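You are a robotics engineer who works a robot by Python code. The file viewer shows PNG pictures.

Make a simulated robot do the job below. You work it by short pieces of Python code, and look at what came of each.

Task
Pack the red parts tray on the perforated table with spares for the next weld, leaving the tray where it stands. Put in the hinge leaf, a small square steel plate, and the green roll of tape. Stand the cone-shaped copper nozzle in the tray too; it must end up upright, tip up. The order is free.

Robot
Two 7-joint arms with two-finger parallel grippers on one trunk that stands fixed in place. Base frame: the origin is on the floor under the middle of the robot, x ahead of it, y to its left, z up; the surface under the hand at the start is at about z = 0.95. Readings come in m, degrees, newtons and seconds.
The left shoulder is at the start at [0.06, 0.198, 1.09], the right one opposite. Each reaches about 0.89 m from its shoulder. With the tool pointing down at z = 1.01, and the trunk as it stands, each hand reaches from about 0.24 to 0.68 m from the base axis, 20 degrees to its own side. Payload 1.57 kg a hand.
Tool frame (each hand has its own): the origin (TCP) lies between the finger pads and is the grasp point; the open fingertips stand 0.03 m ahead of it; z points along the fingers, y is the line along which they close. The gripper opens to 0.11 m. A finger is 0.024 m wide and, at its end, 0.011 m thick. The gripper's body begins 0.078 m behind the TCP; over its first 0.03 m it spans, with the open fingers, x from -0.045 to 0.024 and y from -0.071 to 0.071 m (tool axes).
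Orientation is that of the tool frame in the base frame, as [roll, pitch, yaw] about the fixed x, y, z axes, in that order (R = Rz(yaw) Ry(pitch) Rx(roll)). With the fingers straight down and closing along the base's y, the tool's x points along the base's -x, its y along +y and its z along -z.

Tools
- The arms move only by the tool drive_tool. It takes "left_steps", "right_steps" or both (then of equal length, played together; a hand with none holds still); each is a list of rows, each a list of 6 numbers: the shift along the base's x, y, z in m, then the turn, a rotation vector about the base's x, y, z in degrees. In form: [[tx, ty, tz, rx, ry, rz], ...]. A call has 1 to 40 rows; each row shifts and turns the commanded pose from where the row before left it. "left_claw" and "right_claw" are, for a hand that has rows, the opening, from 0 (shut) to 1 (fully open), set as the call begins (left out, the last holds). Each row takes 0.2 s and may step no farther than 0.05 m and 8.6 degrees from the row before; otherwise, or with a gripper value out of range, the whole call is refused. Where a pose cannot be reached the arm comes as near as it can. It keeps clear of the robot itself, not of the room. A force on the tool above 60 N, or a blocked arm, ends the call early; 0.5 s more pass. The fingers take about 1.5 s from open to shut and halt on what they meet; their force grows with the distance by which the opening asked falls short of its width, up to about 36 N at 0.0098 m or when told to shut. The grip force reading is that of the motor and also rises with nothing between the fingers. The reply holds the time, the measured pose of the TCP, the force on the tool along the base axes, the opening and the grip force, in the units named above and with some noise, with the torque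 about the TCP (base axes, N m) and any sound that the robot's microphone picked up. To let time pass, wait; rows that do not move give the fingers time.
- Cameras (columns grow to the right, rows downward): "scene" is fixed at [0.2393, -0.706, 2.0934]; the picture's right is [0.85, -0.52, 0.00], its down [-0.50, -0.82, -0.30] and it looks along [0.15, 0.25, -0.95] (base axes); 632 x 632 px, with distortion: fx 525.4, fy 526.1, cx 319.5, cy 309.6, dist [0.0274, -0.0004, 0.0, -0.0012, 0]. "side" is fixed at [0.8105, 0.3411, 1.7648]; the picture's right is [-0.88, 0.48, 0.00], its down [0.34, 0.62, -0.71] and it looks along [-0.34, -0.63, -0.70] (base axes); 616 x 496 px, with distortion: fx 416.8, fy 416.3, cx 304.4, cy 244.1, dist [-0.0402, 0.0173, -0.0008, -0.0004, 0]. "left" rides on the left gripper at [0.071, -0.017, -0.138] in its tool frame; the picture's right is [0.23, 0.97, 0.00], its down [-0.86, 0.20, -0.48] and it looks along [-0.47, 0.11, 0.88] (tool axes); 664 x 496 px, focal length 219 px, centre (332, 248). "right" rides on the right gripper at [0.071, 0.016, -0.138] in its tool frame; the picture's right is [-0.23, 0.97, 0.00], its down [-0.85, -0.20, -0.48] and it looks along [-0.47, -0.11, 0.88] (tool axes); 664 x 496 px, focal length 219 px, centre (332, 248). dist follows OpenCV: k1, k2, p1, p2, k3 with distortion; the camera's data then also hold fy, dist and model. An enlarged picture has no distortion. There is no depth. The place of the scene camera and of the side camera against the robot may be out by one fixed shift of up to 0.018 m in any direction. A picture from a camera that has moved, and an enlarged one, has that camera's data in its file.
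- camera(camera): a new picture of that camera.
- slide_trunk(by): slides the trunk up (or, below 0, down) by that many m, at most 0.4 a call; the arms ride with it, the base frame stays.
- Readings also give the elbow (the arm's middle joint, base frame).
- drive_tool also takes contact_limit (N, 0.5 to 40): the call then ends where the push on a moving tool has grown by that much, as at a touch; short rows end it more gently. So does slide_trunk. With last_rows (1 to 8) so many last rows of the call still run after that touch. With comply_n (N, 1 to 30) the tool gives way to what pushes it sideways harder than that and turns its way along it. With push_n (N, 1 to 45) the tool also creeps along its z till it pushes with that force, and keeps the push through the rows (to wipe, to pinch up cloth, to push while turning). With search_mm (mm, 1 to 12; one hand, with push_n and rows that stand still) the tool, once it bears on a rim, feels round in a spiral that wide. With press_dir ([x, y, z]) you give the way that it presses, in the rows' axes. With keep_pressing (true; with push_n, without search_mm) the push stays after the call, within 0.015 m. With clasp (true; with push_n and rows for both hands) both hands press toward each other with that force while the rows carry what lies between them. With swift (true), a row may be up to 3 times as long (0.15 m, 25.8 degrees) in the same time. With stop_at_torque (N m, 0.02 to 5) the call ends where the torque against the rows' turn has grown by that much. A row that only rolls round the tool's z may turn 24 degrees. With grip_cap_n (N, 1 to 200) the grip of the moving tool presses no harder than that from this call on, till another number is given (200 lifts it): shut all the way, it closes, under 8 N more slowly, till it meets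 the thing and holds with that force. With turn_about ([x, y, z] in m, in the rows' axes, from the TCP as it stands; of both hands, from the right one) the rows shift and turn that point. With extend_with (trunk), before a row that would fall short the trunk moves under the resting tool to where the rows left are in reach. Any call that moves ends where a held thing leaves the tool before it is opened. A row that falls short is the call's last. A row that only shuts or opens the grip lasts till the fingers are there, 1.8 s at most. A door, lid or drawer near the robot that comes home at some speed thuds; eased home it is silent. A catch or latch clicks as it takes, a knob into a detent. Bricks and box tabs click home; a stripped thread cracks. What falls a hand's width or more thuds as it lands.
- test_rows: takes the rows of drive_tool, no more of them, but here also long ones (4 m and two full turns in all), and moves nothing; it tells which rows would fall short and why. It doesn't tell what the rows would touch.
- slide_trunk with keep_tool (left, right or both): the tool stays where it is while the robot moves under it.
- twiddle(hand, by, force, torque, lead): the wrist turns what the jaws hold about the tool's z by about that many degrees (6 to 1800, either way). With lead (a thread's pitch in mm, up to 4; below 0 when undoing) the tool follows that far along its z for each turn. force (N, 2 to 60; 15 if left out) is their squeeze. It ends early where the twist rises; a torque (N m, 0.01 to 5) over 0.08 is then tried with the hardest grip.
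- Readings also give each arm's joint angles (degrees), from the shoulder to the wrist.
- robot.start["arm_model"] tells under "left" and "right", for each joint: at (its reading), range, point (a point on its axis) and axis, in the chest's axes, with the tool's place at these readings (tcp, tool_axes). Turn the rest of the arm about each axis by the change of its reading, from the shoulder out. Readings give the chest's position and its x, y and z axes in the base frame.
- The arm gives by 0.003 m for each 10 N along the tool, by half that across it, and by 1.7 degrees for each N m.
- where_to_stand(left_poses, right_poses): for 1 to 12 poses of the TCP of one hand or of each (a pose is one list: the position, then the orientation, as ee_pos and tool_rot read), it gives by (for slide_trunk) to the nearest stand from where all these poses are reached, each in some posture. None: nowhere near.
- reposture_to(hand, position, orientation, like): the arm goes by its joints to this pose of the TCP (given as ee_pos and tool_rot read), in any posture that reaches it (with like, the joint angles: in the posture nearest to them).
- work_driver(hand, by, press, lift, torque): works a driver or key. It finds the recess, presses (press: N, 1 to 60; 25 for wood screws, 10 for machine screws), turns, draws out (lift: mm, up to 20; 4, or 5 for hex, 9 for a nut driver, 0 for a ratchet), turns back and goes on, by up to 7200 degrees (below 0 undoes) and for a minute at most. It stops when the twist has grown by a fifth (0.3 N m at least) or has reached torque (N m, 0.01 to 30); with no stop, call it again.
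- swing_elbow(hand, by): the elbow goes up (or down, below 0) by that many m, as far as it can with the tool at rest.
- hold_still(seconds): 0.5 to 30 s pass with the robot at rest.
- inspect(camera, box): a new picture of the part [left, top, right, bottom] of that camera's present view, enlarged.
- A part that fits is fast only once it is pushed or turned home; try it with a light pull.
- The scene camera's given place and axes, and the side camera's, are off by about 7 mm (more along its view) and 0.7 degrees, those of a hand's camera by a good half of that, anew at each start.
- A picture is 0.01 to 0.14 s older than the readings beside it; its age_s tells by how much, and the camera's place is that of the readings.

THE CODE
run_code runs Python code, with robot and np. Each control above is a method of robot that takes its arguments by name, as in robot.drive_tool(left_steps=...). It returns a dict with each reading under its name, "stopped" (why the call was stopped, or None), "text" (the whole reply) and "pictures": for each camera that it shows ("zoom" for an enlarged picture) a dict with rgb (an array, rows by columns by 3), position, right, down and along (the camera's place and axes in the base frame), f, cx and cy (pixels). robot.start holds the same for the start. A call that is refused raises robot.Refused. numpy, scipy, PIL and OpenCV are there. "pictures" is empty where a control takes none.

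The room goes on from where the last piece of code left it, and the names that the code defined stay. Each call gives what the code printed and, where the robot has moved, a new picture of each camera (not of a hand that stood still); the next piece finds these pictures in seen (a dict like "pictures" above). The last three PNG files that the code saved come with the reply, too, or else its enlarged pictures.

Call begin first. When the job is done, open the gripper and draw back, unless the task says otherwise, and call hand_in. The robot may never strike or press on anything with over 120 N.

Request:
begin()

```text
The code runs in /workdir/runs/start0.
time: 0.0
left_ee_pos: [0.549, 0.1975, 1.0856]
left_tool_rot: [-180.0, 0.0, 180.0]
left_contact_force: [-0.8, -0.6, 0.5]
left_ft_torque: [0.0, -0.03, 0.03]
left_gripper_width: 0.1099
left_grasp_force: 0.0
left_joint angles: [-29.5, 26.6, -28.1, 78.7, -8.0, 78.9, 5.4]
left_elbow: [0.2123, 0.2282, 1.3575]
right_ee_pos: [0.1874, -0.5775, 1.0843]
right_tool_rot: [180.0, -0.2, 179.9]
right_contact_force: [-0.1, -0.4, -0.4]
right_ft_torque: [0.02, -0.01, 0.0]
right_gripper_width: 0.1101
right_grasp_force: 0.1
right_joint angles: [66.7, -12.7, 1.1, 101.0, -8.3, 73.4, -64.5]
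right_elbow: [0.0474, -0.276, 1.3897]
trunk travel left (down, up): [-0.538, 0.052]
chest position: [0.0014, -0.0003, 1.0898]
chest axes: [[1.0, 0.0, -0.0011], [0.0, 1.0, 0.0007], [0.0011, -0.0007, 1.0]]
at 0 s; pictures: scene, right, left, side
```

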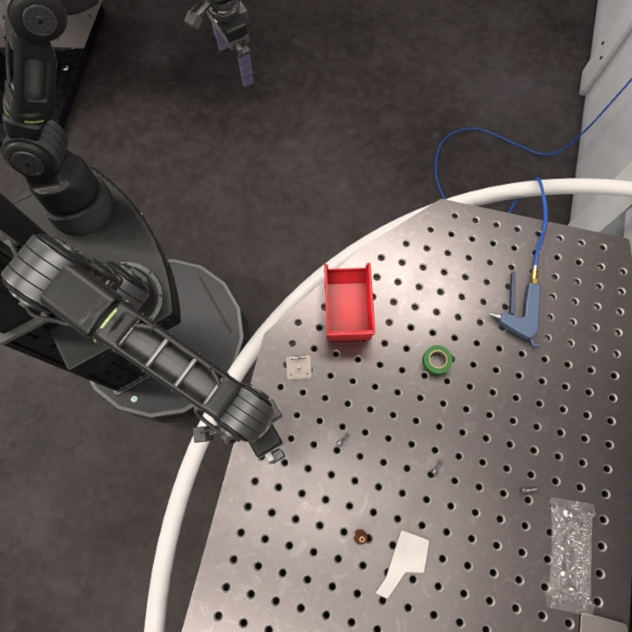

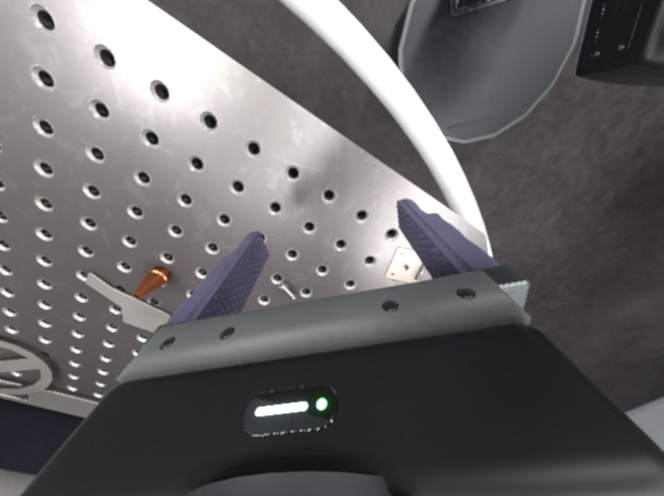

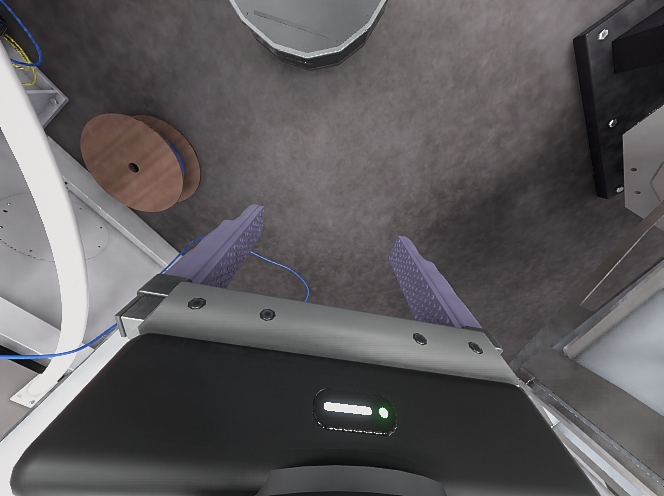

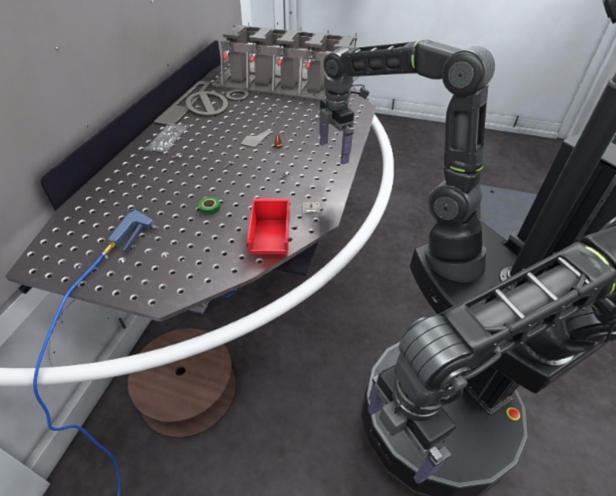

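```python
import numpy as np, cv2
from PIL import Image
print(robot.start.keys())
for k,v in robot.start['pictures'].items():
    print(k,{a:b for a,b in v.items() if a!='rgb'})
print(robot.start['arm_model'])
r=robot.inspect(camera='scene',box=[270,250,390,390]); z1=r['pictures']['zoom']
print({a:b for a,b in z1.items() if a!='rgb'})
r=robot.inspect(camera='scene',box=[320,490,420,590]); z2=r['pictures']['zoom']
r=robot.inspect(camera='side',box=[180,110,340,270]); z3=r['pictures']['zoom']
```

```text
dict_keys(['stopped', 'text', 'time', 'left_ee_pos', 'left_tool_rot', 'left_contact_force', 'left_ft_torque', 'left_gripper_width', 'left_grasp_force', 'left_joint angles', 'left_elbow', 'right_ee_pos', 'right_tool_rot', 'right_contact_force', 'right_ft_torque', 'right_gripper_width', 'right_grasp_force', 'right_joint angles', 'right_elbow', 'trunk travel left (down, up)', 'chest position', 'chest axes', 'pictures', 'arm_model'])
scene {'position': array([ 0.2393, -0.706 ,  2.0934]), 'right': array([ 0.8547, -0.5191,  0.    ]), 'down': array([-0.4958, -0.8162, -0.2965]), 'along': array([ 0.154 ,  0.2535, -0.955 ]), 'f': 525.4, 'cx': 319.5, 'cy': 309.6, 'fy': 526.1, 'dist': array([ 0.0274, -0.0004,  0.    , -0.0012,  0.    ]), 'model': 'radial', 'age_s': 0.042}
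right {'position': array([ 0.1167, -0.5616,  1.2241]), 'right': array([0.2282, 0.9736, 0.0018]), 'down': array([ 0.8548, -0.2013,  0.4784]), 'along': array([ 0.4662, -0.1076, -0.8781]), 'f': 219.4, 'cx': 332.0, 'cy': 248.0, 'age_s': 0.032}
left {'position': array([0.4759, 0.1793, 1.2232]), 'right': array([-0.2277,  0.9737,  0.0014]), 'down': array([0.855 , 0.1993, 0.4788]), 'along': array([ 0.4659,  0.1103, -0.878 ]), 'f': 219.4, 'cx': 332.0, 'cy': 248.0, 'age_s': 0.035}
side {'position': array([0.8105, 0.3411, 1.7648]), 'right': array([-0.8775,  0.4796,  0.    ]), 'down': array([ 0.3363,  0.6153, -0.7129]), 'along': array([-0.3419, -0.6256, -0.7012]), 'f': 416.8, 'cx': 304.4, 'cy': 244.1, 'fy': 416.3, 'dist': array([-0.0402,  0.0173, -0.0008, -0.0004,  0.    ]), 'model': 'radial', 'age_s': 0.026}
{'left': {'at': [-29.46, 26.57, -28.11, 78.74, -8.01, 78.86, 5.43], 'range': [[-129.0, 129.0], [-84.0, 118.0], [-147.0, 147.0], [2.0, 147.0], [-164.0, 164.0], [-81.0, 81.0], [-172.0, 172.0]], 'point': [[0.059, 0.1441, -0.1504], [0.0589, 0.1992, 0.0002], [0.0948, 0.2085, 0.0848], [0.2117, 0.2261, 0.2687], [0.3237, 0.2205, 0.2832], [0.5463, 0.1994, 0.2397], [0.5464, 0.1994, 0.1697]], 'axis': [[-0.001, 0.3436, 0.9391], [0.4921, 0.8177, -0.2987], [-0.3885, -0.1008, -0.9159], [0.067, 0.9883, -0.1371], [-0.9772, 0.0928, 0.1911], [0.0944, 0.9955, -0.0004], [-0.0021, 0.0006, 1.0]], 'slides': [False, False, False, False, False, False, False], 'tcp': [0.5468, 0.1993, -0.0033], 'tool_axes': [[-1.0, -0.0001, -0.0021], [-0.0001, 1.0, -0.0006], [0.0021, -0.0006, -1.0]]}, 'right': {'at': [66.68, -12.66, 1.1, 101.03, -8.25, 73.41, -64.48], 'range': [[-129.0, 129.0], [-84.0, 118.0], [-147.0, 147.0], [2.0, 147.0], [-164.0, 164.0], [-81.0, 81.0], [-172.0, 172.0]], 'point': [[0.059, -0.1428, -0.1502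], [0.0589, -0.1976, 0.0004], [0.0507, -0.211, 0.0915], [0.0464, -0.275, 0.3005], [0.0904, -0.3792, 0.3042], [0.1845, -0.5763, 0.2394], [0.1845, -0.5763, 0.1694]], 'axis': [[0.001, 0.3422, -0.9396], [0.9182, 0.3719, 0.1364], [-0.0878, -0.1448, 0.9856], [0.9106, 0.3894, 0.1383], [0.4131, -0.8651, -0.2844], [0.9025, 0.4307, 0.0007], [0.0011, -0.0007, -1.0]], 'slides': [False, False, False, False, False, False, False], 'tcp': [0.1847, -0.5764, -0.0036], 'tool_axes': [[-1.0, 0.0001, -0.0011], [0.0001, 1.0, -0.0007], [0.0011, -0.0007, -1.0]]}}
{'position': array([ 0.2393, -0.706 ,  2.0934]), 'right': array([ 0.8547, -0.5191,  0.    ]), 'down': array([-0.4958, -0.8162, -0.2965]), 'along': array([ 0.154 ,  0.2535, -0.955 ]), 'f': 2376.3, 'cx': 268.4, 'cy': 269.0, 'age_s': 0.042}
at 0 s; pictures: 002_zoom.png, 003_zoom.png, 004_zoom.png
```

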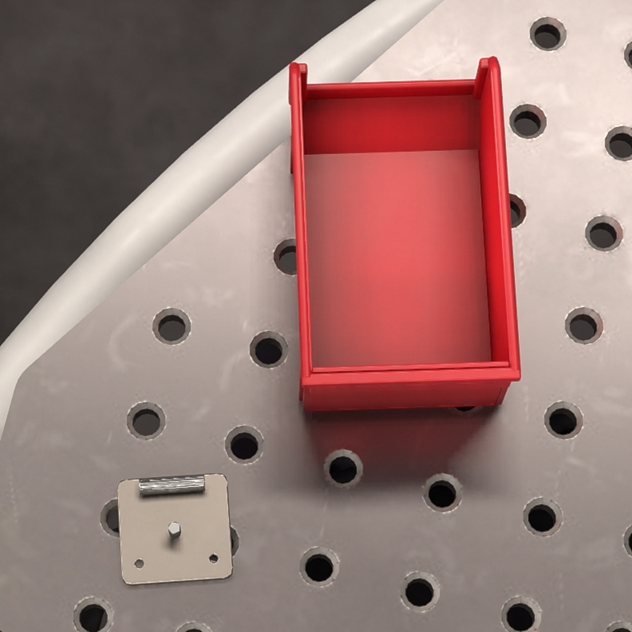

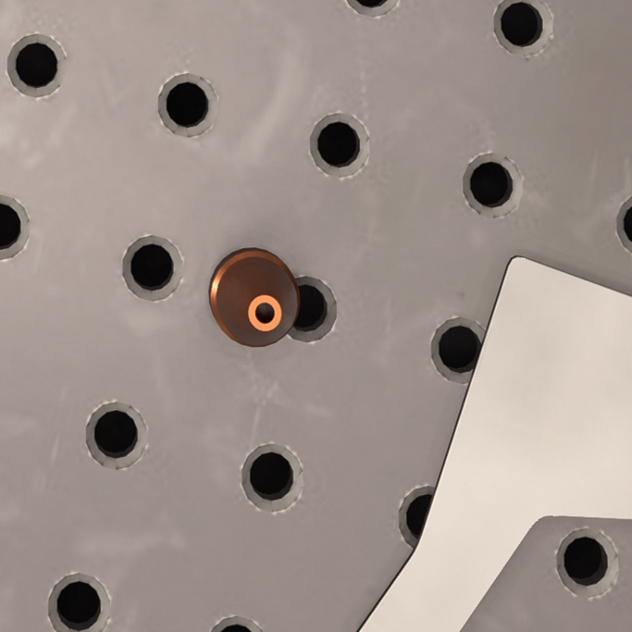

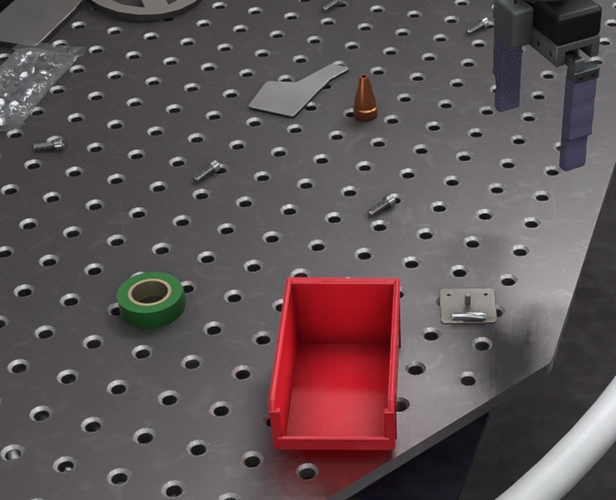

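```python
r=robot.inspect(camera='side',box=[285,180,335,230]); z4=r['pictures']['zoom']
r=robot.inspect(camera='side',box=[253,115,303,165]); z5=r['pictures']['zoom']
r=robot.inspect(camera='side',box=[228,180,318,270]); z6=r['pictures']['zoom']
```

```text
at 0 s; pictures: 005_zoom.png, 006_zoom.png, 007_zoom.png
```

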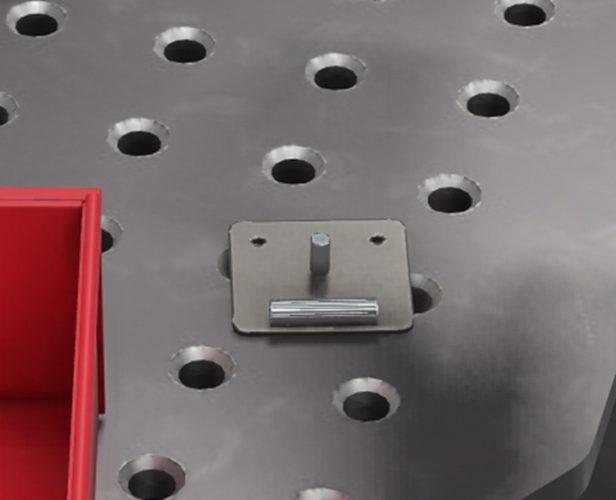

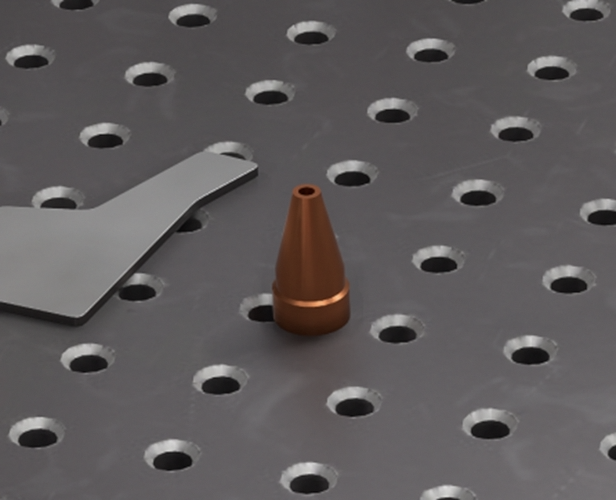

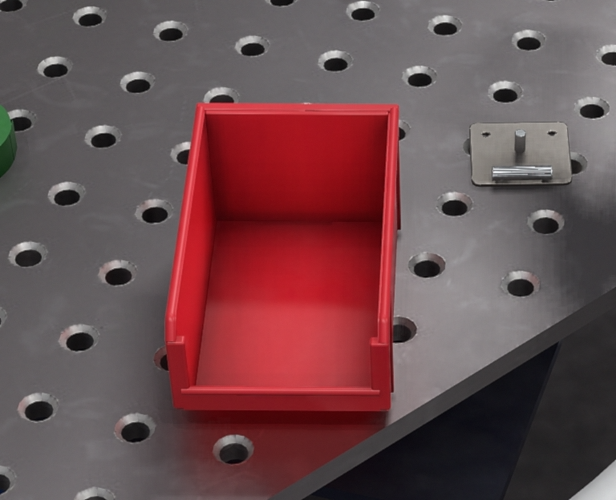

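```python
from scipy.spatial.transform import Rotation as Rot
def ray(p,u,v):
    fx=p['f']; fy=p.get('fy',fx)
    if 'dist' in p:
        K=np.array([[fx,0,p['cx']],[0,fy,p['cy']],[0,0,1.]])
        x,y=cv2.undistortPoints(np.array([[[u,v]]],float),K,np.array(p['dist'],float))[0,0]
    else:
        x,y=(u-p['cx'])/fx,(v-p['cy'])/fy
    d=np.array(p['along'])+x*np.array(p['right'])+y*np.array(p['down'])
    return np.array(p['position'],float),d/np.linalg.norm(d)
def onz(p,u,v,z):
    o,d=ray(p,u,v); return o+d*(z-o[2])/d[2]
def tri(*obs):
    A=np.zeros((3,3));b=np.zeros(3); rs=[ray(*o) for o in obs]
    for o,d in rs:
        M=np.eye(3)-np.outer(d,d);A+=M;b+=M@o
    X=np.linalg.solve(A,b)
    return X.round(4),[round(float(np.linalg.norm(np.cross(X-o,d))),4) for o,d in rs]
def proj(p,X):
    X=np.atleast_2d(X)-p['position']; c=np.stack([X@p['right'],X@p['down'],X@p['along']],1)
    fx=p['f']; fy=p.get('fy',fx)
    if 'dist' in p:
        K=np.array([[fx,0,p['cx']],[0,fy,p['cy']],[0,0,1.]])
        return cv2.projectPoints(c,np.zeros(3),np.zeros(3),K,np.array(p['dist'],float))[0][:,0]
    return np.stack([c[:,0]/c[:,2]*fx+p['cx'],c[:,1]/c[:,2]*fy+p['cy']],1)
np.set_printoptions(precision=4,suppress=True,linewidth=150)
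print('leaf hole A',tri((z1,139,563),(z4,377,240)))
print('leaf hole B',tri((z1,213,558),(z4,258,241)))
print('stud top',tri((z1,174,528),(z4,320,239)))
print('leaf corners',tri((z1,119,480),(z4,414,331)),tri((z1,227,473),(z4,232,333)),tri((z1,233,578),(z4,229,221)),tri((z1,122,585),(z4,405,219)))
print('knuckle',tri((z1,139,486),(z4,377,309)),tri((z1,204,484),(z4,270,310)))
print('table hole',tri((z1,145,420),(z4,366,398)),tri((z1,244,443),(z4,202,367)),tri((z1,319,566),(z4,139,136)))
print('nozzle tip',tri((z2,264,313),(z5,306,190)))
print('tray back top',tri((z1,301,383),(z6,399,105)),tri((z1,520,379),(z6,196,104)))
print('tray front floor',tri((z1,478,150),(z6,198,377)))
print('tray front lip',tri((z1,307,89),(z6,372,391)),tri((z1,476,85),(z6,188,389)))
print('tray front post',tri((z1,298,64),(z6,380,342)),tri((z1,488,58),(z6,175,342)))
r=robot.inspect(camera='scene',box=[407,330,467,390]); z7=r['pictures']['zoom']
r=robot.inspect(camera='side',box=[184,180,234,230]); z8=r['pictures']['zoom']
r=robot.inspect(camera='right',box=[360,225,450,305]); z9=r['pictures']['zoom']
```

```text
leaf hole A (array([ 0.2977, -0.5037,  0.9652]), [0.0068, 0.0068])
leaf hole B (array([ 0.3296, -0.5201,  0.9653]), [0.0072, 0.0072])
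stud top (array([ 0.3199, -0.4999,  0.9768]), [0.0068, 0.0068])
leaf corners (array([ 0.3093, -0.4631,  0.9639]), [0.0061, 0.0061]) (array([ 0.3566, -0.4875,  0.964 ]), [0.0069, 0.0069]) (array([ 0.3327, -0.5331,  0.965 ]), [0.007, 0.007]) (array([ 0.2853, -0.5085,  0.9651]), [0.0067, 0.0067])
knuckle (array([ 0.3163, -0.4719,  0.9687]), [0.0066, 0.0066]) (array([ 0.3439, -0.4872,  0.968 ]), [0.0069, 0.0069])
table hole (array([ 0.3358, -0.444 ,  0.9633]), [0.0067, 0.0067]) (array([ 0.3713, -0.4789,  0.9633]), [0.0068, 0.0068]) (array([ 0.3614, -0.5508,  0.9961]), [0.0002, 0.0002])
nozzle tip (array([ 0.2546, -0.8521,  1.016 ]), [0.0091, 0.0091])
tray back top (array([ 0.4001, -0.4833,  1.0374]), [0.0069, 0.0069]) (array([ 0.4884, -0.5337,  1.036 ]), [0.0079, 0.0079])
tray front floor (array([ 0.5475, -0.413 ,  0.9754]), [0.0064, 0.0064])
tray front lip (array([ 0.4865, -0.3472,  0.9951]), [0.0059, 0.0059]) (array([ 0.5606, -0.3889,  0.9948]), [0.007, 0.007])
tray front post (array([ 0.4825, -0.3445,  1.0274]), [0.0059, 0.0059]) (array([ 0.5639, -0.3893,  1.0267]), [0.0069, 0.0069])
at 0 s; pictures: 008_zoom.png, 009_zoom.png, 010_zoom.png
```

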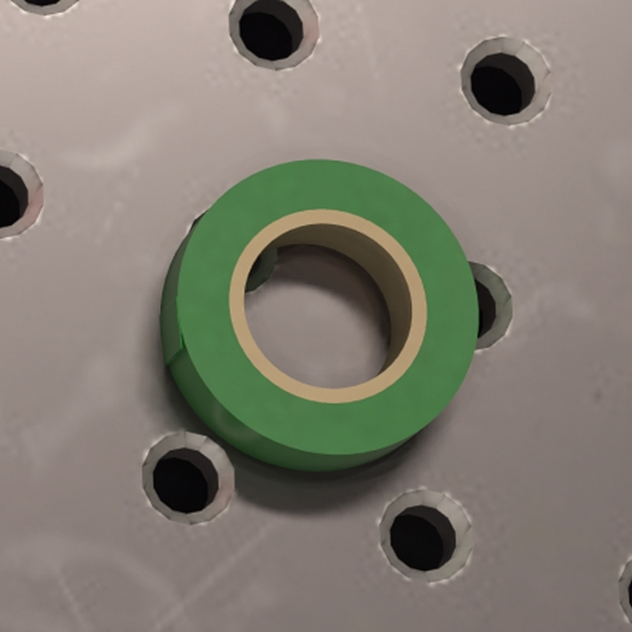

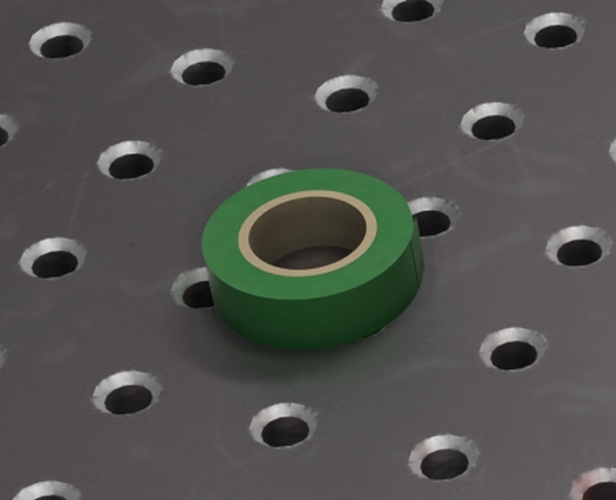

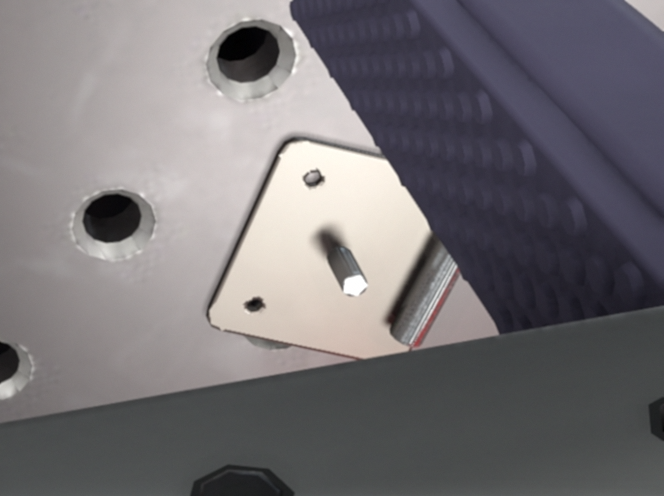

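```python
print('tape top',tri((z7,328,306),(z8,308,233)))
S={'r':robot.start}
def upd(r):
    S['r']=r; return r
def pos(): return np.array(S['r']['right_ee_pos'],float)
def rot(): return Rot.from_euler('xyz',S['r']['right_tool_rot'],degrees=True)
def Rdown(yaw,tilt=0):
    # yaw 0: as at start (closing along base y, camera looks to +x); tilt about tool y
    return Rot.from_euler('z',yaw,degrees=True)*Rot.from_euler('xyz',[180,0,180],degrees=True)*Rot.from_euler('y',tilt,degrees=True)
def rows_to(p,R=None,step=0.03,astep=6,p0=None,R0=None):
    p0=pos() if p0 is None else np.array(p0); R0=rot() if R0 is None else R0
    d=np.array(p)-p0
    rv=np.zeros(3) if R is None else (R*R0.inv()).as_rotvec(degrees=True)
    n=int(max(1,np.ceil(np.linalg.norm(d)/step),np.ceil(np.linalg.norm(rv)/astep)))
    return [list(map(float,np.r_[d/n,rv/n]))]*n
def show(r):
    print('t',r['time'],'stop',r['stopped'],'pos',r['right_ee_pos'],'rot',r['right_tool_rot'],'F',r['right_contact_force'],'T',r['right_ft_torque'],'w',r['right_gripper_width'],'g',r['right_grasp_force'],'q',r['right_joint angles'])
    for l in r['text'].split('\n'):
        if any(k in l.lower() for k in ['sound','short','heard','thud','micro']): print('  >>',l)
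def go(p,R=None,step=0.03,astep=6,claw=None,**kw):
    rows=rows_to(p,R,step,astep)
    while rows:
        a=dict(right_steps=rows[:40],**kw)
        if claw is not None: a['right_claw']=claw
        r=upd(robot.drive_tool(**a)); rows=rows[40:]
        if r['stopped']: break
    show(r); return r
def claw(c,n=1,**kw):
    r=upd(robot.drive_tool(right_steps=[[0]*6]*n,right_claw=c,**kw)); show(r); return r
def snap(cam='right',box=None):
    r=robot.camera(camera=cam) if box is None else robot.inspect(camera=cam,box=[int(b) for b in box])
    p=r['pictures'][cam if box is None else 'zoom']; p=dict(p); p['tcp']=pos(); p['R']=rot().as_matrix(); return p
rows=rows_to([0.1874,-0.5775,1.16])+rows_to([0.33,-0.48,1.16],Rdown(0),p0=[0.1874,-0.5775,1.16])
print(robot.test_rows(right_steps=rows)['text'])
go([0.1874,-0.5775,1.16])
r=go([0.33,-0.48,1.16],Rdown(0))
print(r['text'])
```

```text
tape top (array([ 0.5876, -0.6417,  0.9808]), [0.0088, 0.0088])
right hand would fall short: row 2, 3 (row 2: joint 6 at its end (1 is at the shoulder); short by 0.005 m and 0.0 degrees; the last pose is in reach with the trunk moved by 0.05 m; with extend_with the robot looks for a place from which the rows are in reach)
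t 2.6 stop None pos [0.1873, -0.5745, 1.1341] rot [-179.9, 0.1, 179.9] F [0.3, 0.0, 0.3] T [-0.04, 0.02, 0.01] w 0.1101 g 0.0 q [98.4, -16.4, 25.5, 94.6, 1.2, 80.9, -72.6]
  >> right hand out of reach, approached as far as the arm can: row 3 (row 3: joint 6 at its end (1 is at the shoulder); short by 0.026 m and 0.0 degrees)
t 3.1 stop None pos [0.2025, -0.5654, 1.1366] rot [-179.8, 0.0, 179.9] F [-0.3, 0.3, 0.8] T [-0.01, 0.01, -0.04] w 0.1101 g 0.2 q [94.2, -16.8, 25.2, 95.1, -0.1, 81.1, -68.8]
  >> right hand out of reach, approached as far as the arm can: row 1 (row 1: joint 6 at its end (1 is at the shoulder); short by 0.01 m and 0.0 degrees)
time: 3.1
left_ee_pos: [0.5495, 0.1975, 1.0856]
left_tool_rot: [179.9, -0.1, 180.0]
left_contact_force: [0.6, 0.0, -0.9]
left_ft_torque: [0.01, 0.0, -0.01]
left_gripper_width: 0.1099
left_grasp_force: 0.0
left_joint angles: [-29.5, 26.7, -28.1, 78.5, -8.0, 79.0, 5.4]
left_elbow: [0.2134, 0.2277, 1.359]
right_ee_pos: [0.2025, -0.5654, 1.1366]
right_tool_rot: [-179.8, 0.0, 179.9]
right_contact_force: [-0.3, 0.3, 0.8]
right_ft_torque: [-0.01, 0.01, -0.04]
right_gripper_width: 0.1101
right_grasp_force: 0.2
right_joint angles: [94.2, -16.8, 25.2, 95.1, -0.1, 81.1, -68.8]
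right_elbow: [0.0833, -0.2479, 1.3931]
right hand out of reach, approached as far as the arm can: row 1 (row 1: joint 6 at its end (1 is at the shoulder); short by 0.01 m and 0.0 degrees)
right joints allow a turn about the tool's z of: [240.0, -110.0]
trunk travel left (down, up): [-0.538, 0.052]
chest position: [0.0017, -0.0, 1.0896]
chest axes: [[1.0, 0.0, -0.0013], [0.0, 1.0, 0.0005], [0.0013, -0.0005, 1.0]]
at 3 s; pictures: scene, right, side
```

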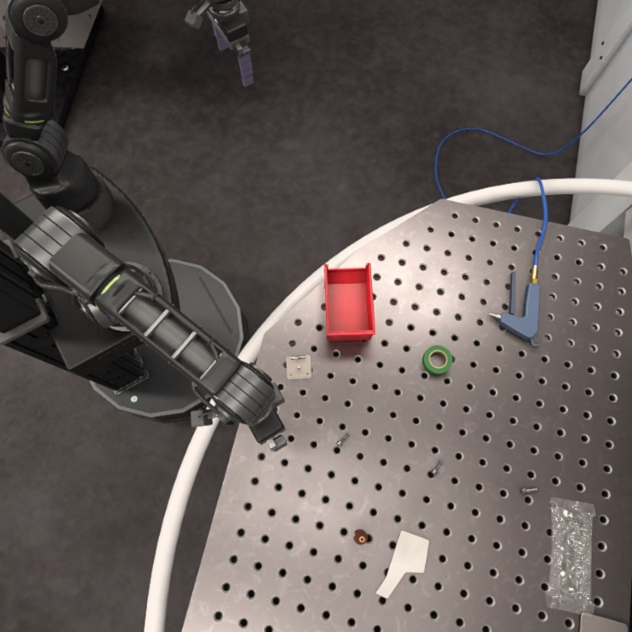

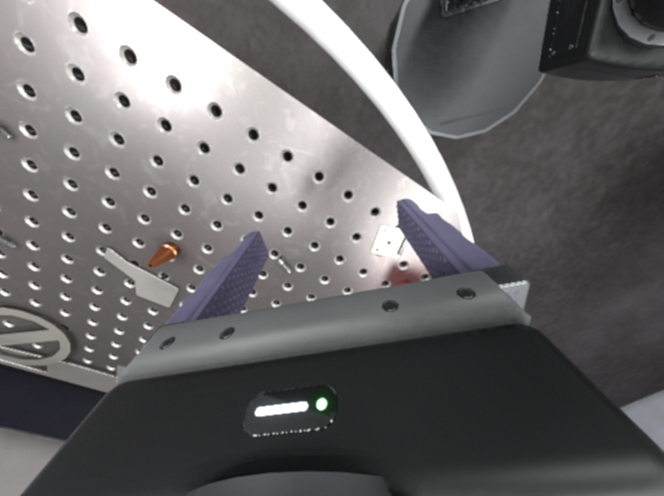

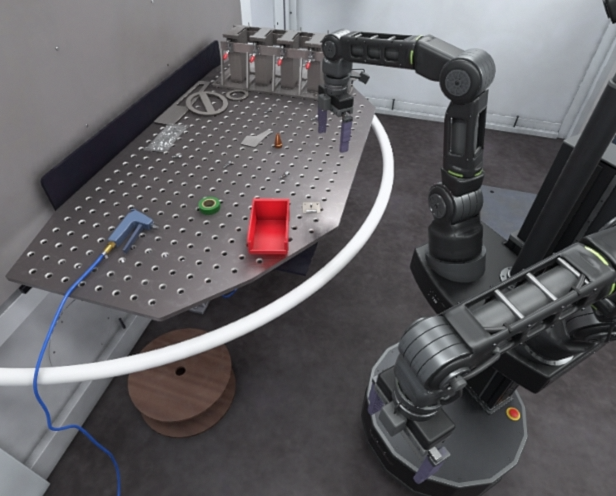

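```python
def pose(p,R): return [float(x) for x in np.r_[p,R.as_euler('xyz',degrees=True)]]
for name,p in [('leaf',[0.32,-0.498,0.985]),('tray',[0.48,-0.44,0.99]),('trayup',[0.48,-0.44,1.10]),('tape',[0.588,-0.642,0.985]),('tapeup',[0.588,-0.642,1.08]),('noz',[0.255,-0.852,0.985]),('nozup',[0.255,-0.852,1.08])]:
    for yaw,tilt in [(-30,0),(-30,-20),(-30,20),(-70,20),(-70,-20)]:
        R=Rdown(yaw,tilt)
        r=robot.where_to_stand(right_poses=[pose(p,R)])
        print(name,yaw,tilt,R.as_matrix()[:,2].round(2),r['text'][:200].replace('\n',' | '))
```

```text
leaf -30 0 [ 0.  0. -1.] by: 0.0
leaf -30 -20 [ 0.3  -0.17 -0.94] by: 0.0
leaf -30 20 [-0.3   0.17 -0.94] by: 0.0
leaf -70 20 [-0.12  0.32 -0.94] by: 0.0
leaf -70 -20 [ 0.12 -0.32 -0.94] by: 0.0
tray -30 0 [ 0.  0. -1.] by: 0.0
tray -30 -20 [ 0.3  -0.17 -0.94] by: 0.0
tray -30 20 [-0.3   0.17 -0.94] by: None
tray -70 20 [-0.12  0.32 -0.94] by: None
tray -70 -20 [ 0.12 -0.32 -0.94] by: 0.0
trayup -30 0 [ 0.  0. -1.] by: 0.0
trayup -30 -20 [ 0.3  -0.17 -0.94] by: 0.0
trayup -30 20 [-0.3   0.17 -0.94] by: None
trayup -70 20 [-0.12  0.32 -0.94] by: None
trayup -70 -20 [ 0.12 -0.32 -0.94] by: 0.0
tape -30 0 [ 0.  0. -1.] by: None
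tape -30 -20 [ 0.3  -0.17 -0.94] by: None
tape -30 20 [-0.3   0.17 -0.94] by: None
tape -70 20 [-0.12  0.32 -0.94] by: None
tape -70 -20 [ 0.12 -0.32 -0.94] by: None
tapeup -30 0 [ 0.  0. -1.] by: None
tapeup -30 -20 [ 0.3  -0.17 -0.94] by: None
tapeup -30 20 [-0.3   0.17 -0.94] by: None
tapeup -70 20 [-0.12  0.32 -0.94] by: None
tapeup -70 -20 [ 0.12 -0.32 -0.94] by: None
noz -30 0 [ 0.  0. -1.] by: None
noz -30 -20 [ 0.3  -0.17 -0.94] by: None
noz -30 20 [-0.3   0.17 -0.94] by: None
noz -70 20 [-0.12  0.32 -0.94] by: None
noz -70 -20 [ 0.12 -0.32 -0.94] by: 0.0
nozup -30 0 [ 0.  0. -1.] by: None
nozup -30 -20 [ 0.3  -0.17 -0.94] by: None
nozup -30 20 [-0.3   0.17 -0.94] by: None
nozup -70 20 [-0.12  0.32 -0.94] by: None
nozup -70 -20 [ 0.12 -0.32 -0.94] by: None
at 3 s; pictures: scene, side
```

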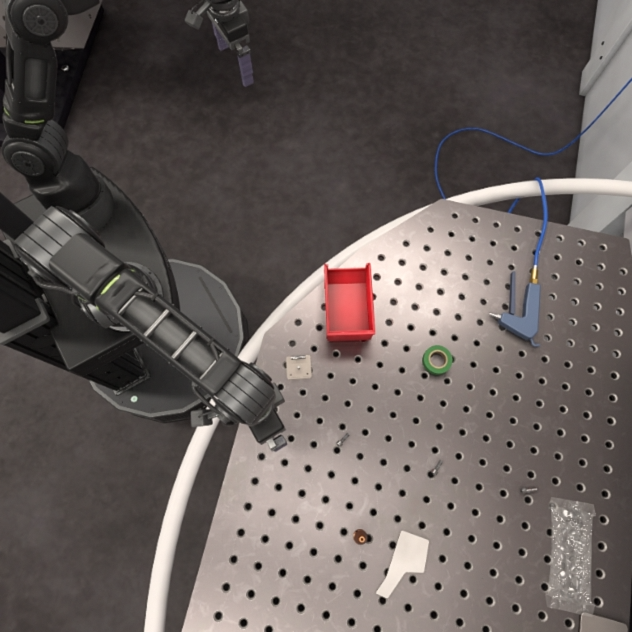

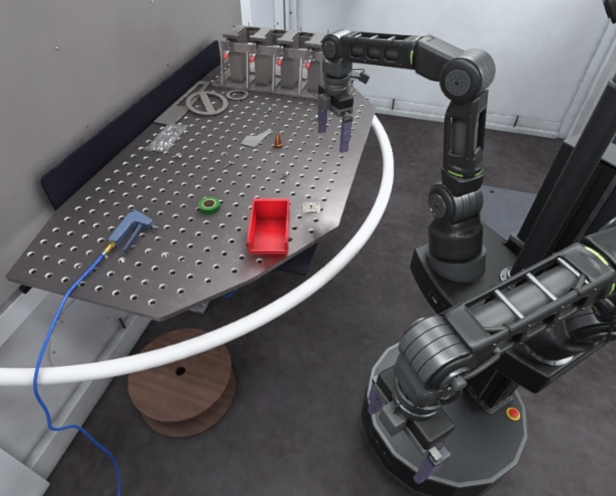

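```python
from scipy.optimize import least_squares
AM=robot.start['arm_model']['right']
q0=np.array(AM['at']); PT=np.array(AM['point']); AX=np.array(AM['axis']); AX/=np.linalg.norm(AX,axis=1)[:,None]; RG=np.array(AM['range'])
TA=np.array(AM['tool_axes']).T
def fk(q,cz=1.0898,full=False):
    R=np.eye(3);t=np.zeros(3);pts=[]
    for i in range(7):
        pts.append(R@PT[i]+t+[0.0014,0,cz])
        Ri=Rot.from_rotvec(AX[i]*np.radians(q[i]-q0[i])).as_matrix()
        t=t+R@(PT[i]-Ri@PT[i]); R=R@Ri
    p=R@np.array(AM['tcp'])+t+[0.0014,0,cz]
    return (p,R@TA,np.array(pts)) if full else (p,R@TA)
print(fk(S['r']['right_joint angles']),pos())
def ik(p,R,cz=1.0898,qi=None,n=8):
    best=None; rng=np.random.default_rng(0)
    for k in range(n):
        qs=np.array(S['r']['right_joint angles'] if qi is None else qi,float) if k==0 else rng.uniform(RG[:,0],RG[:,1])
        qs=np.clip(qs,RG[:,0]+.5,RG[:,1]-.5)
        def f(q):
            a,b=fk(q,cz); return np.r_[(a-p)*1000,Rot.from_matrix(b@R.as_matrix().T).as_rotvec(degrees=True)*3]
        s=least_squares(f,qs,bounds=(RG[:,0],RG[:,1]),max_nfev=60)
        if best is None or s.cost<best.cost: best=s
        if s.cost<0.05: break
    return best.x.round(1),np.linalg.norm(best.fun).round(1)
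print(np.linalg.norm(PT[3]-PT[1]),np.linalg.norm(PT[5]-PT[3]),np.linalg.norm(PT[5]-AM['tcp']))
for name,p,yaw in [('tape',[0.588,-0.642,0.975],-40),('noz',[0.255,-0.852,0.975],-73)]:
  for dz in [0,0.1]:
    for tilt in [-15,-20,-25,-30,-35,-40]:
        R=Rdown(yaw,tilt); pp=np.array(p)+[0,0,dz]
        print(name,dz,tilt,ik(pp,R,1.14,n=2),robot.where_to_stand(right_poses=[pose(pp,R)])['text'])
```

```text
(array([ 0.2018, -0.5639,  1.1384]), array([[-1.    , -0.0003,  0.0022],
       [-0.0004,  1.    , -0.0056],
       [-0.0022, -0.0056, -1.    ]])) [ 0.2025 -0.5654  1.1366]
0.31017256487316863 0.3370259782271984 0.24300010288063664
tape 0 -15 (array([ 37.4,  51.1,   2.3,  38.6, -19.8,  63.8,   6.1]), np.float64(0.0)) by: None
tape 0 -20 (array([ 16.7,  50.9, -45.6,  51.8,  24.2,  52.9, -10.3]), np.float64(0.0)) by: None
tape 0 -25 (array([ 52.3,  42.7,  28.6,  61.5, -47.8,  48.1,  22.6]), np.float64(0.0)) by: 0.0
tape 0 -30 (array([ 67.4,  47.5,  54.6,  69.3, -74.8,  49.9,  35.6]), np.float64(0.0)) by: 0.0
tape 0 -35 (array([ 43.9,  34.5,   9.8,  76. , -43.4,  27.1,  28.3]), np.float64(0.0)) by: 0.0
tape 0 -40 (array([ 45.1,  32.8,  10.5,  81.6, -57.1,  20.2,  41.7]), np.float64(0.0)) by: 0.0
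tape 0.1 -15 (array([ 30.5,  53.9, -18.8,  18. ,  -0.1,  81. ,  -0.1]), np.float64(1.7)) by: None
tape 0.1 -20 (array([ 36.1,  41.8,   5.6,  40.5, -23.1,  67. ,   7.4]), np.float64(0.0)) by: None
tape 0.1 -25 (array([ 39.2,  35.6,  10. ,  53.3, -28.1,  56.7,  11.8]), np.float64(0.0)) by: None
tape 0.1 -30 (array([  5.2,  39.3, -53.1,  62.8,  23.6,  46.1, -12.1]), np.float64(0.0)) by: 0.0
tape 0.1 -35 (array([ 59.2,  31.7,  39.1,  70.7, -55.1,  44.9,  29.2]), np.float64(0.0)) by: 0.0
tape 0.1 -40 (array([ 58.5,  27.9,  34.5,  77.4, -57.4,  35.9,  34.6]), np.float64(0.0)) by: 0.0
noz 0 -15 (array([ 76.4,  42. ,  11. ,  43.8, -16.2,  61.1,   5.3]), np.float64(0.0)) by: None
noz 0 -20 (array([ 81.1,  36.8,  17.6,  55.5, -22.2,  51. ,   9.5]), np.float64(0.0)) by: 0.0
noz 0 -25 (array([ 64.4,  32.3, -12.3,  64.5,   1.8,  39.6,  -1.5]), np.float64(0.0)) by: 0.0
noz 0 -30 (array([ 64.2,  29.1, -11.8,  71.9,   0.6,  30.2,  -1. ]), np.float64(0.0)) by: 0.0
noz 0 -35 (array([ 77.1,  26.5,   7. ,  78.3, -20.9,  22.2,  14.1]), np.float64(0.0)) by: 0.0
noz 0 -40 (array([ 83.3,  25.3,  14.9,  83.9, -40.4,  15.1,  31.1]), np.float64(0.0)) by: 0.0
noz 0.1 -15 (array([ 77.5,  42.9,  24.6,  26.5, -27.4,  79. ,   5.3]), np.float64(0.0)) by: None
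noz 0.1 -20 (array([ 82. ,  33.5,  24.1,  45.3, -24.8,  65.3,   8.5]), np.float64(0.0)) by: None
noz 0.1 -25 (array([72.2, 26.5,  2.6, 56.7, -9.8, 53.1,  4. ]), np.float64(0.0)) by: 0.0
noz 0.1 -30 (array([ 78.6,  22.5,  11.7,  65.6, -16.5,  44. ,   8.3]), np.float64(0.0)) by: 0.0
noz 0.1 -35 (array([ 55.3,  19.9, -21.4,  73.2,   3.5,  33.9,  -2.7]), np.float64(0.0)) by: 0.0
noz 0.1 -40 (array([ 58.6,  16.8, -15.8,  79.7,  -1.9,  24.9,   0.7]), np.float64(0.0)) by: 0.0
at 3 s; pictures: scene, side
```

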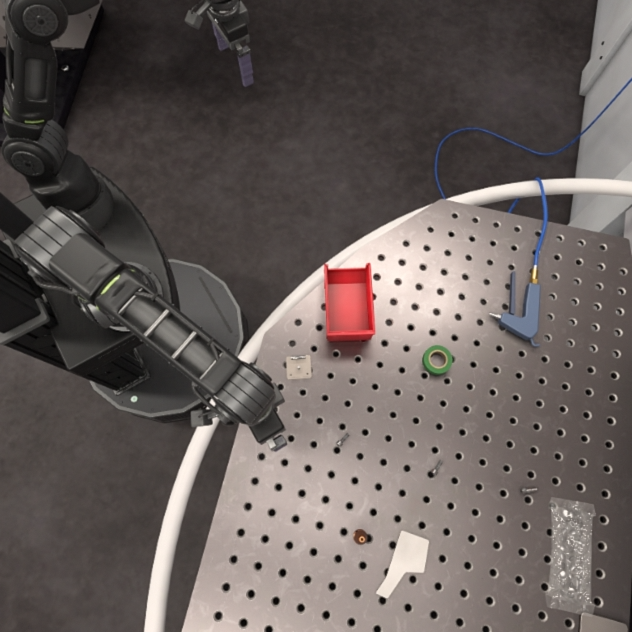

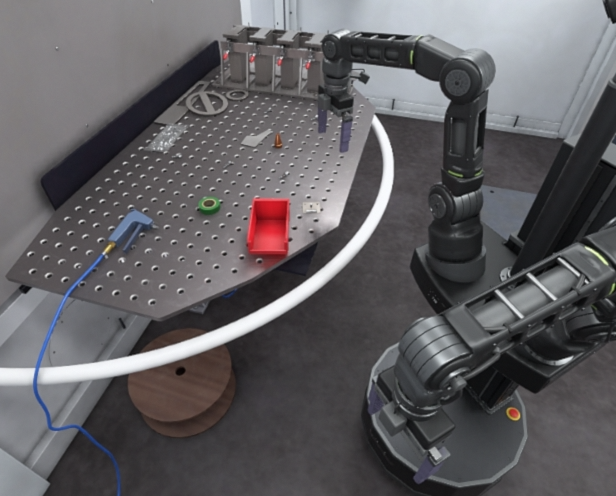

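```python
r=upd(robot.slide_trunk(by=0.045)); show(r)
rows=rows_to([0.33,-0.50,1.14],Rdown(-30))
print(robot.test_rows(right_steps=rows)['text'])
go([0.33,-0.50,1.14],Rdown(-30))
V=[snap()]
```

```text
t 4.2 stop None pos [0.2025, -0.5667, 1.1804] rot [-179.9, 0.1, 179.9] F [0.3, 0.2, 0.2] T [0.0, 0.01, 0.02] w 0.1101 g 0.2 q [93.9, -16.6, 25.0, 95.2, -0.1, 81.0, -68.7]
every row is in reach
t 5.7 stop None pos [0.3294, -0.4988, 1.1403] rot [-179.3, -0.3, 149.9] F [0.5, 0.5, -0.5] T [-0.02, -0.01, 0.03] w 0.1101 g 0.0 q [95.0, -12.3, 50.3, 99.1, -5.7, 74.8, -13.2]
at 6 s; pictures: scene, right, left, side
```

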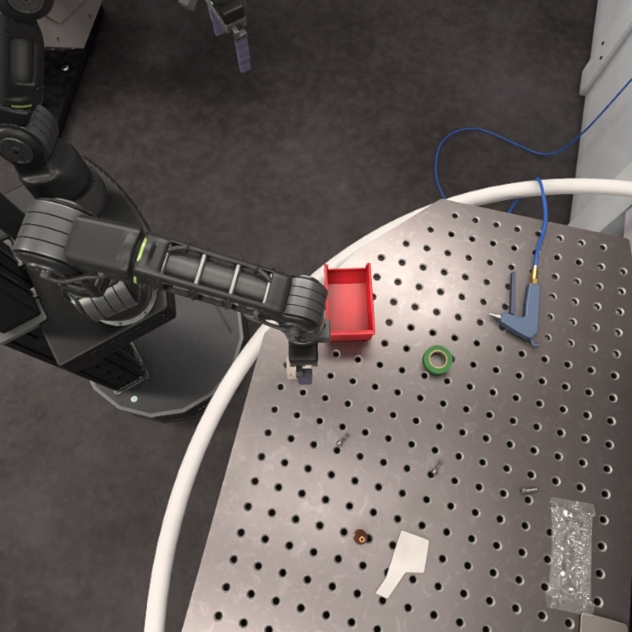

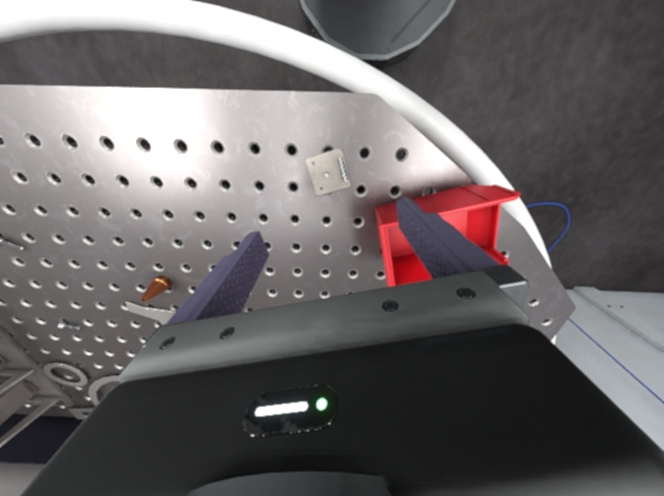

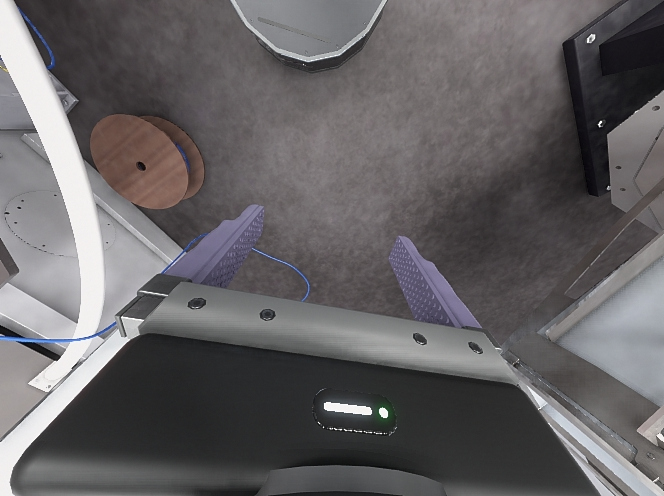

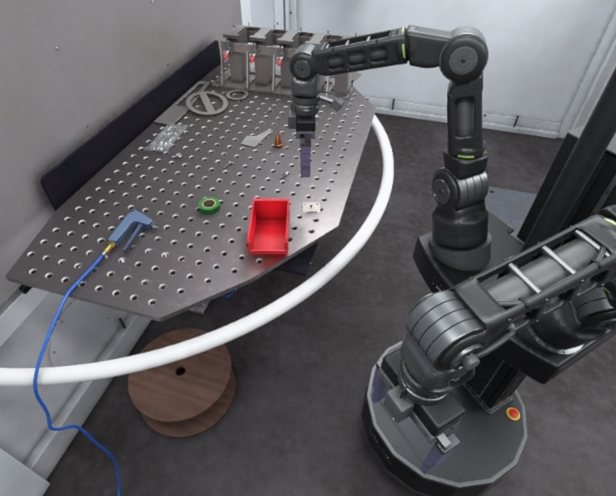

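```python
def zoomat(X,half=45,cam='right'):
    p=snap(cam); u,v=proj(p,X)[0]; H,W=p['rgb'].shape[:2]
    hw=half*W/H
    u=np.clip(u,hw,W-hw); v=np.clip(v,half,H-half)
    z=snap(cam,[u-hw,v-half,u+hw,v+half]); return p,z
def save(img,name): Image.fromarray(np.asarray(img,np.uint8)).save(name)
L=np.array([0.32,-0.498,0.953])
Z=[];V=[]
for p,yaw in [([0.33,-0.50,1.14],-30),([0.31,-0.51,1.085],-30),([0.31,-0.51,1.085],-90),([0.31,-0.51,1.085],30),([0.31,-0.51,1.085],90),([0.36,-0.53,1.085],-30)]:
    go(p,Rdown(yaw),astep=8); robot.hold_still(seconds=0.5); upd(robot.drive_tool(right_steps=[[0]*6]))
    a,b=zoomat(L,50); V.append(a); Z.append(b)
save(np.vstack([np.hstack([Z[0]['rgb'],Z[1]['rgb']]),np.hstack([Z[2]['rgb'],Z[3]['rgb']]),np.hstack([Z[4]['rgb'],Z[5]['rgb']])]),'m.png')
```

```text
t 6.2 stop None pos [0.3293, -0.5019, 1.1402] rot [179.7, 0.3, 150.0] F [-0.3, 0.1, -0.3] T [-0.01, 0.01, -0.03] w 0.1101 g 0.1 q [94.8, -12.2, 49.2, 98.7, -4.5, 74.7, -14.4]
t 8.0 stop None pos [0.3121, -0.5082, 1.0851] rot [-179.9, 0.1, 150.0] F [0.5, 0.0, 0.2] T [0.03, 0.0, 0.01] w 0.1101 g 0.0 q [97.3, -11.0, 48.8, 106.8, -5.6, 65.4, -16.3]
t 10.8 stop None pos [0.3085, -0.5094, 1.0856] rot [179.9, -0.1, 90.2] F [0.5, 0.2, -0.4] T [0.0, 0.03, 0.01] w 0.1101 g 0.1 q [107.0, -14.0, 55.2, 106.8, -0.9, 65.4, 39.1]
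t 14.9 stop None pos [0.3094, -0.5086, 1.0848] rot [179.6, 0.2, -149.8] F [0.1, 0.3, -0.6] T [0.0, -0.01, -0.01] w 0.1101 g 0.0 q [87.4, -9.0, 40.3, 106.2, -8.2, 66.4, -74.4]
t 17.6 stop None pos [0.3113, -0.5133, 1.0847] rot [-179.7, 0.2, -90.2] F [0.0, -0.8, -0.7] T [0.0, 0.04, 0.0] w 0.1101 g 0.1 q [78.0, -8.0, 32.1, 106.2, -10.1, 66.2, -132.5]
t 22.0 stop None pos [0.3598, -0.5299, 1.084] rot [179.8, -0.4, 150.1] F [-0.4, -0.3, -0.7] T [-0.01, 0.02, 0.0] w 0.1101 g 0.0 q [78.1, 3.2, 40.4, 95.5, -18.7, 70.6, -3.6]
at 23 s; pictures: scene, right, side, m.png
```

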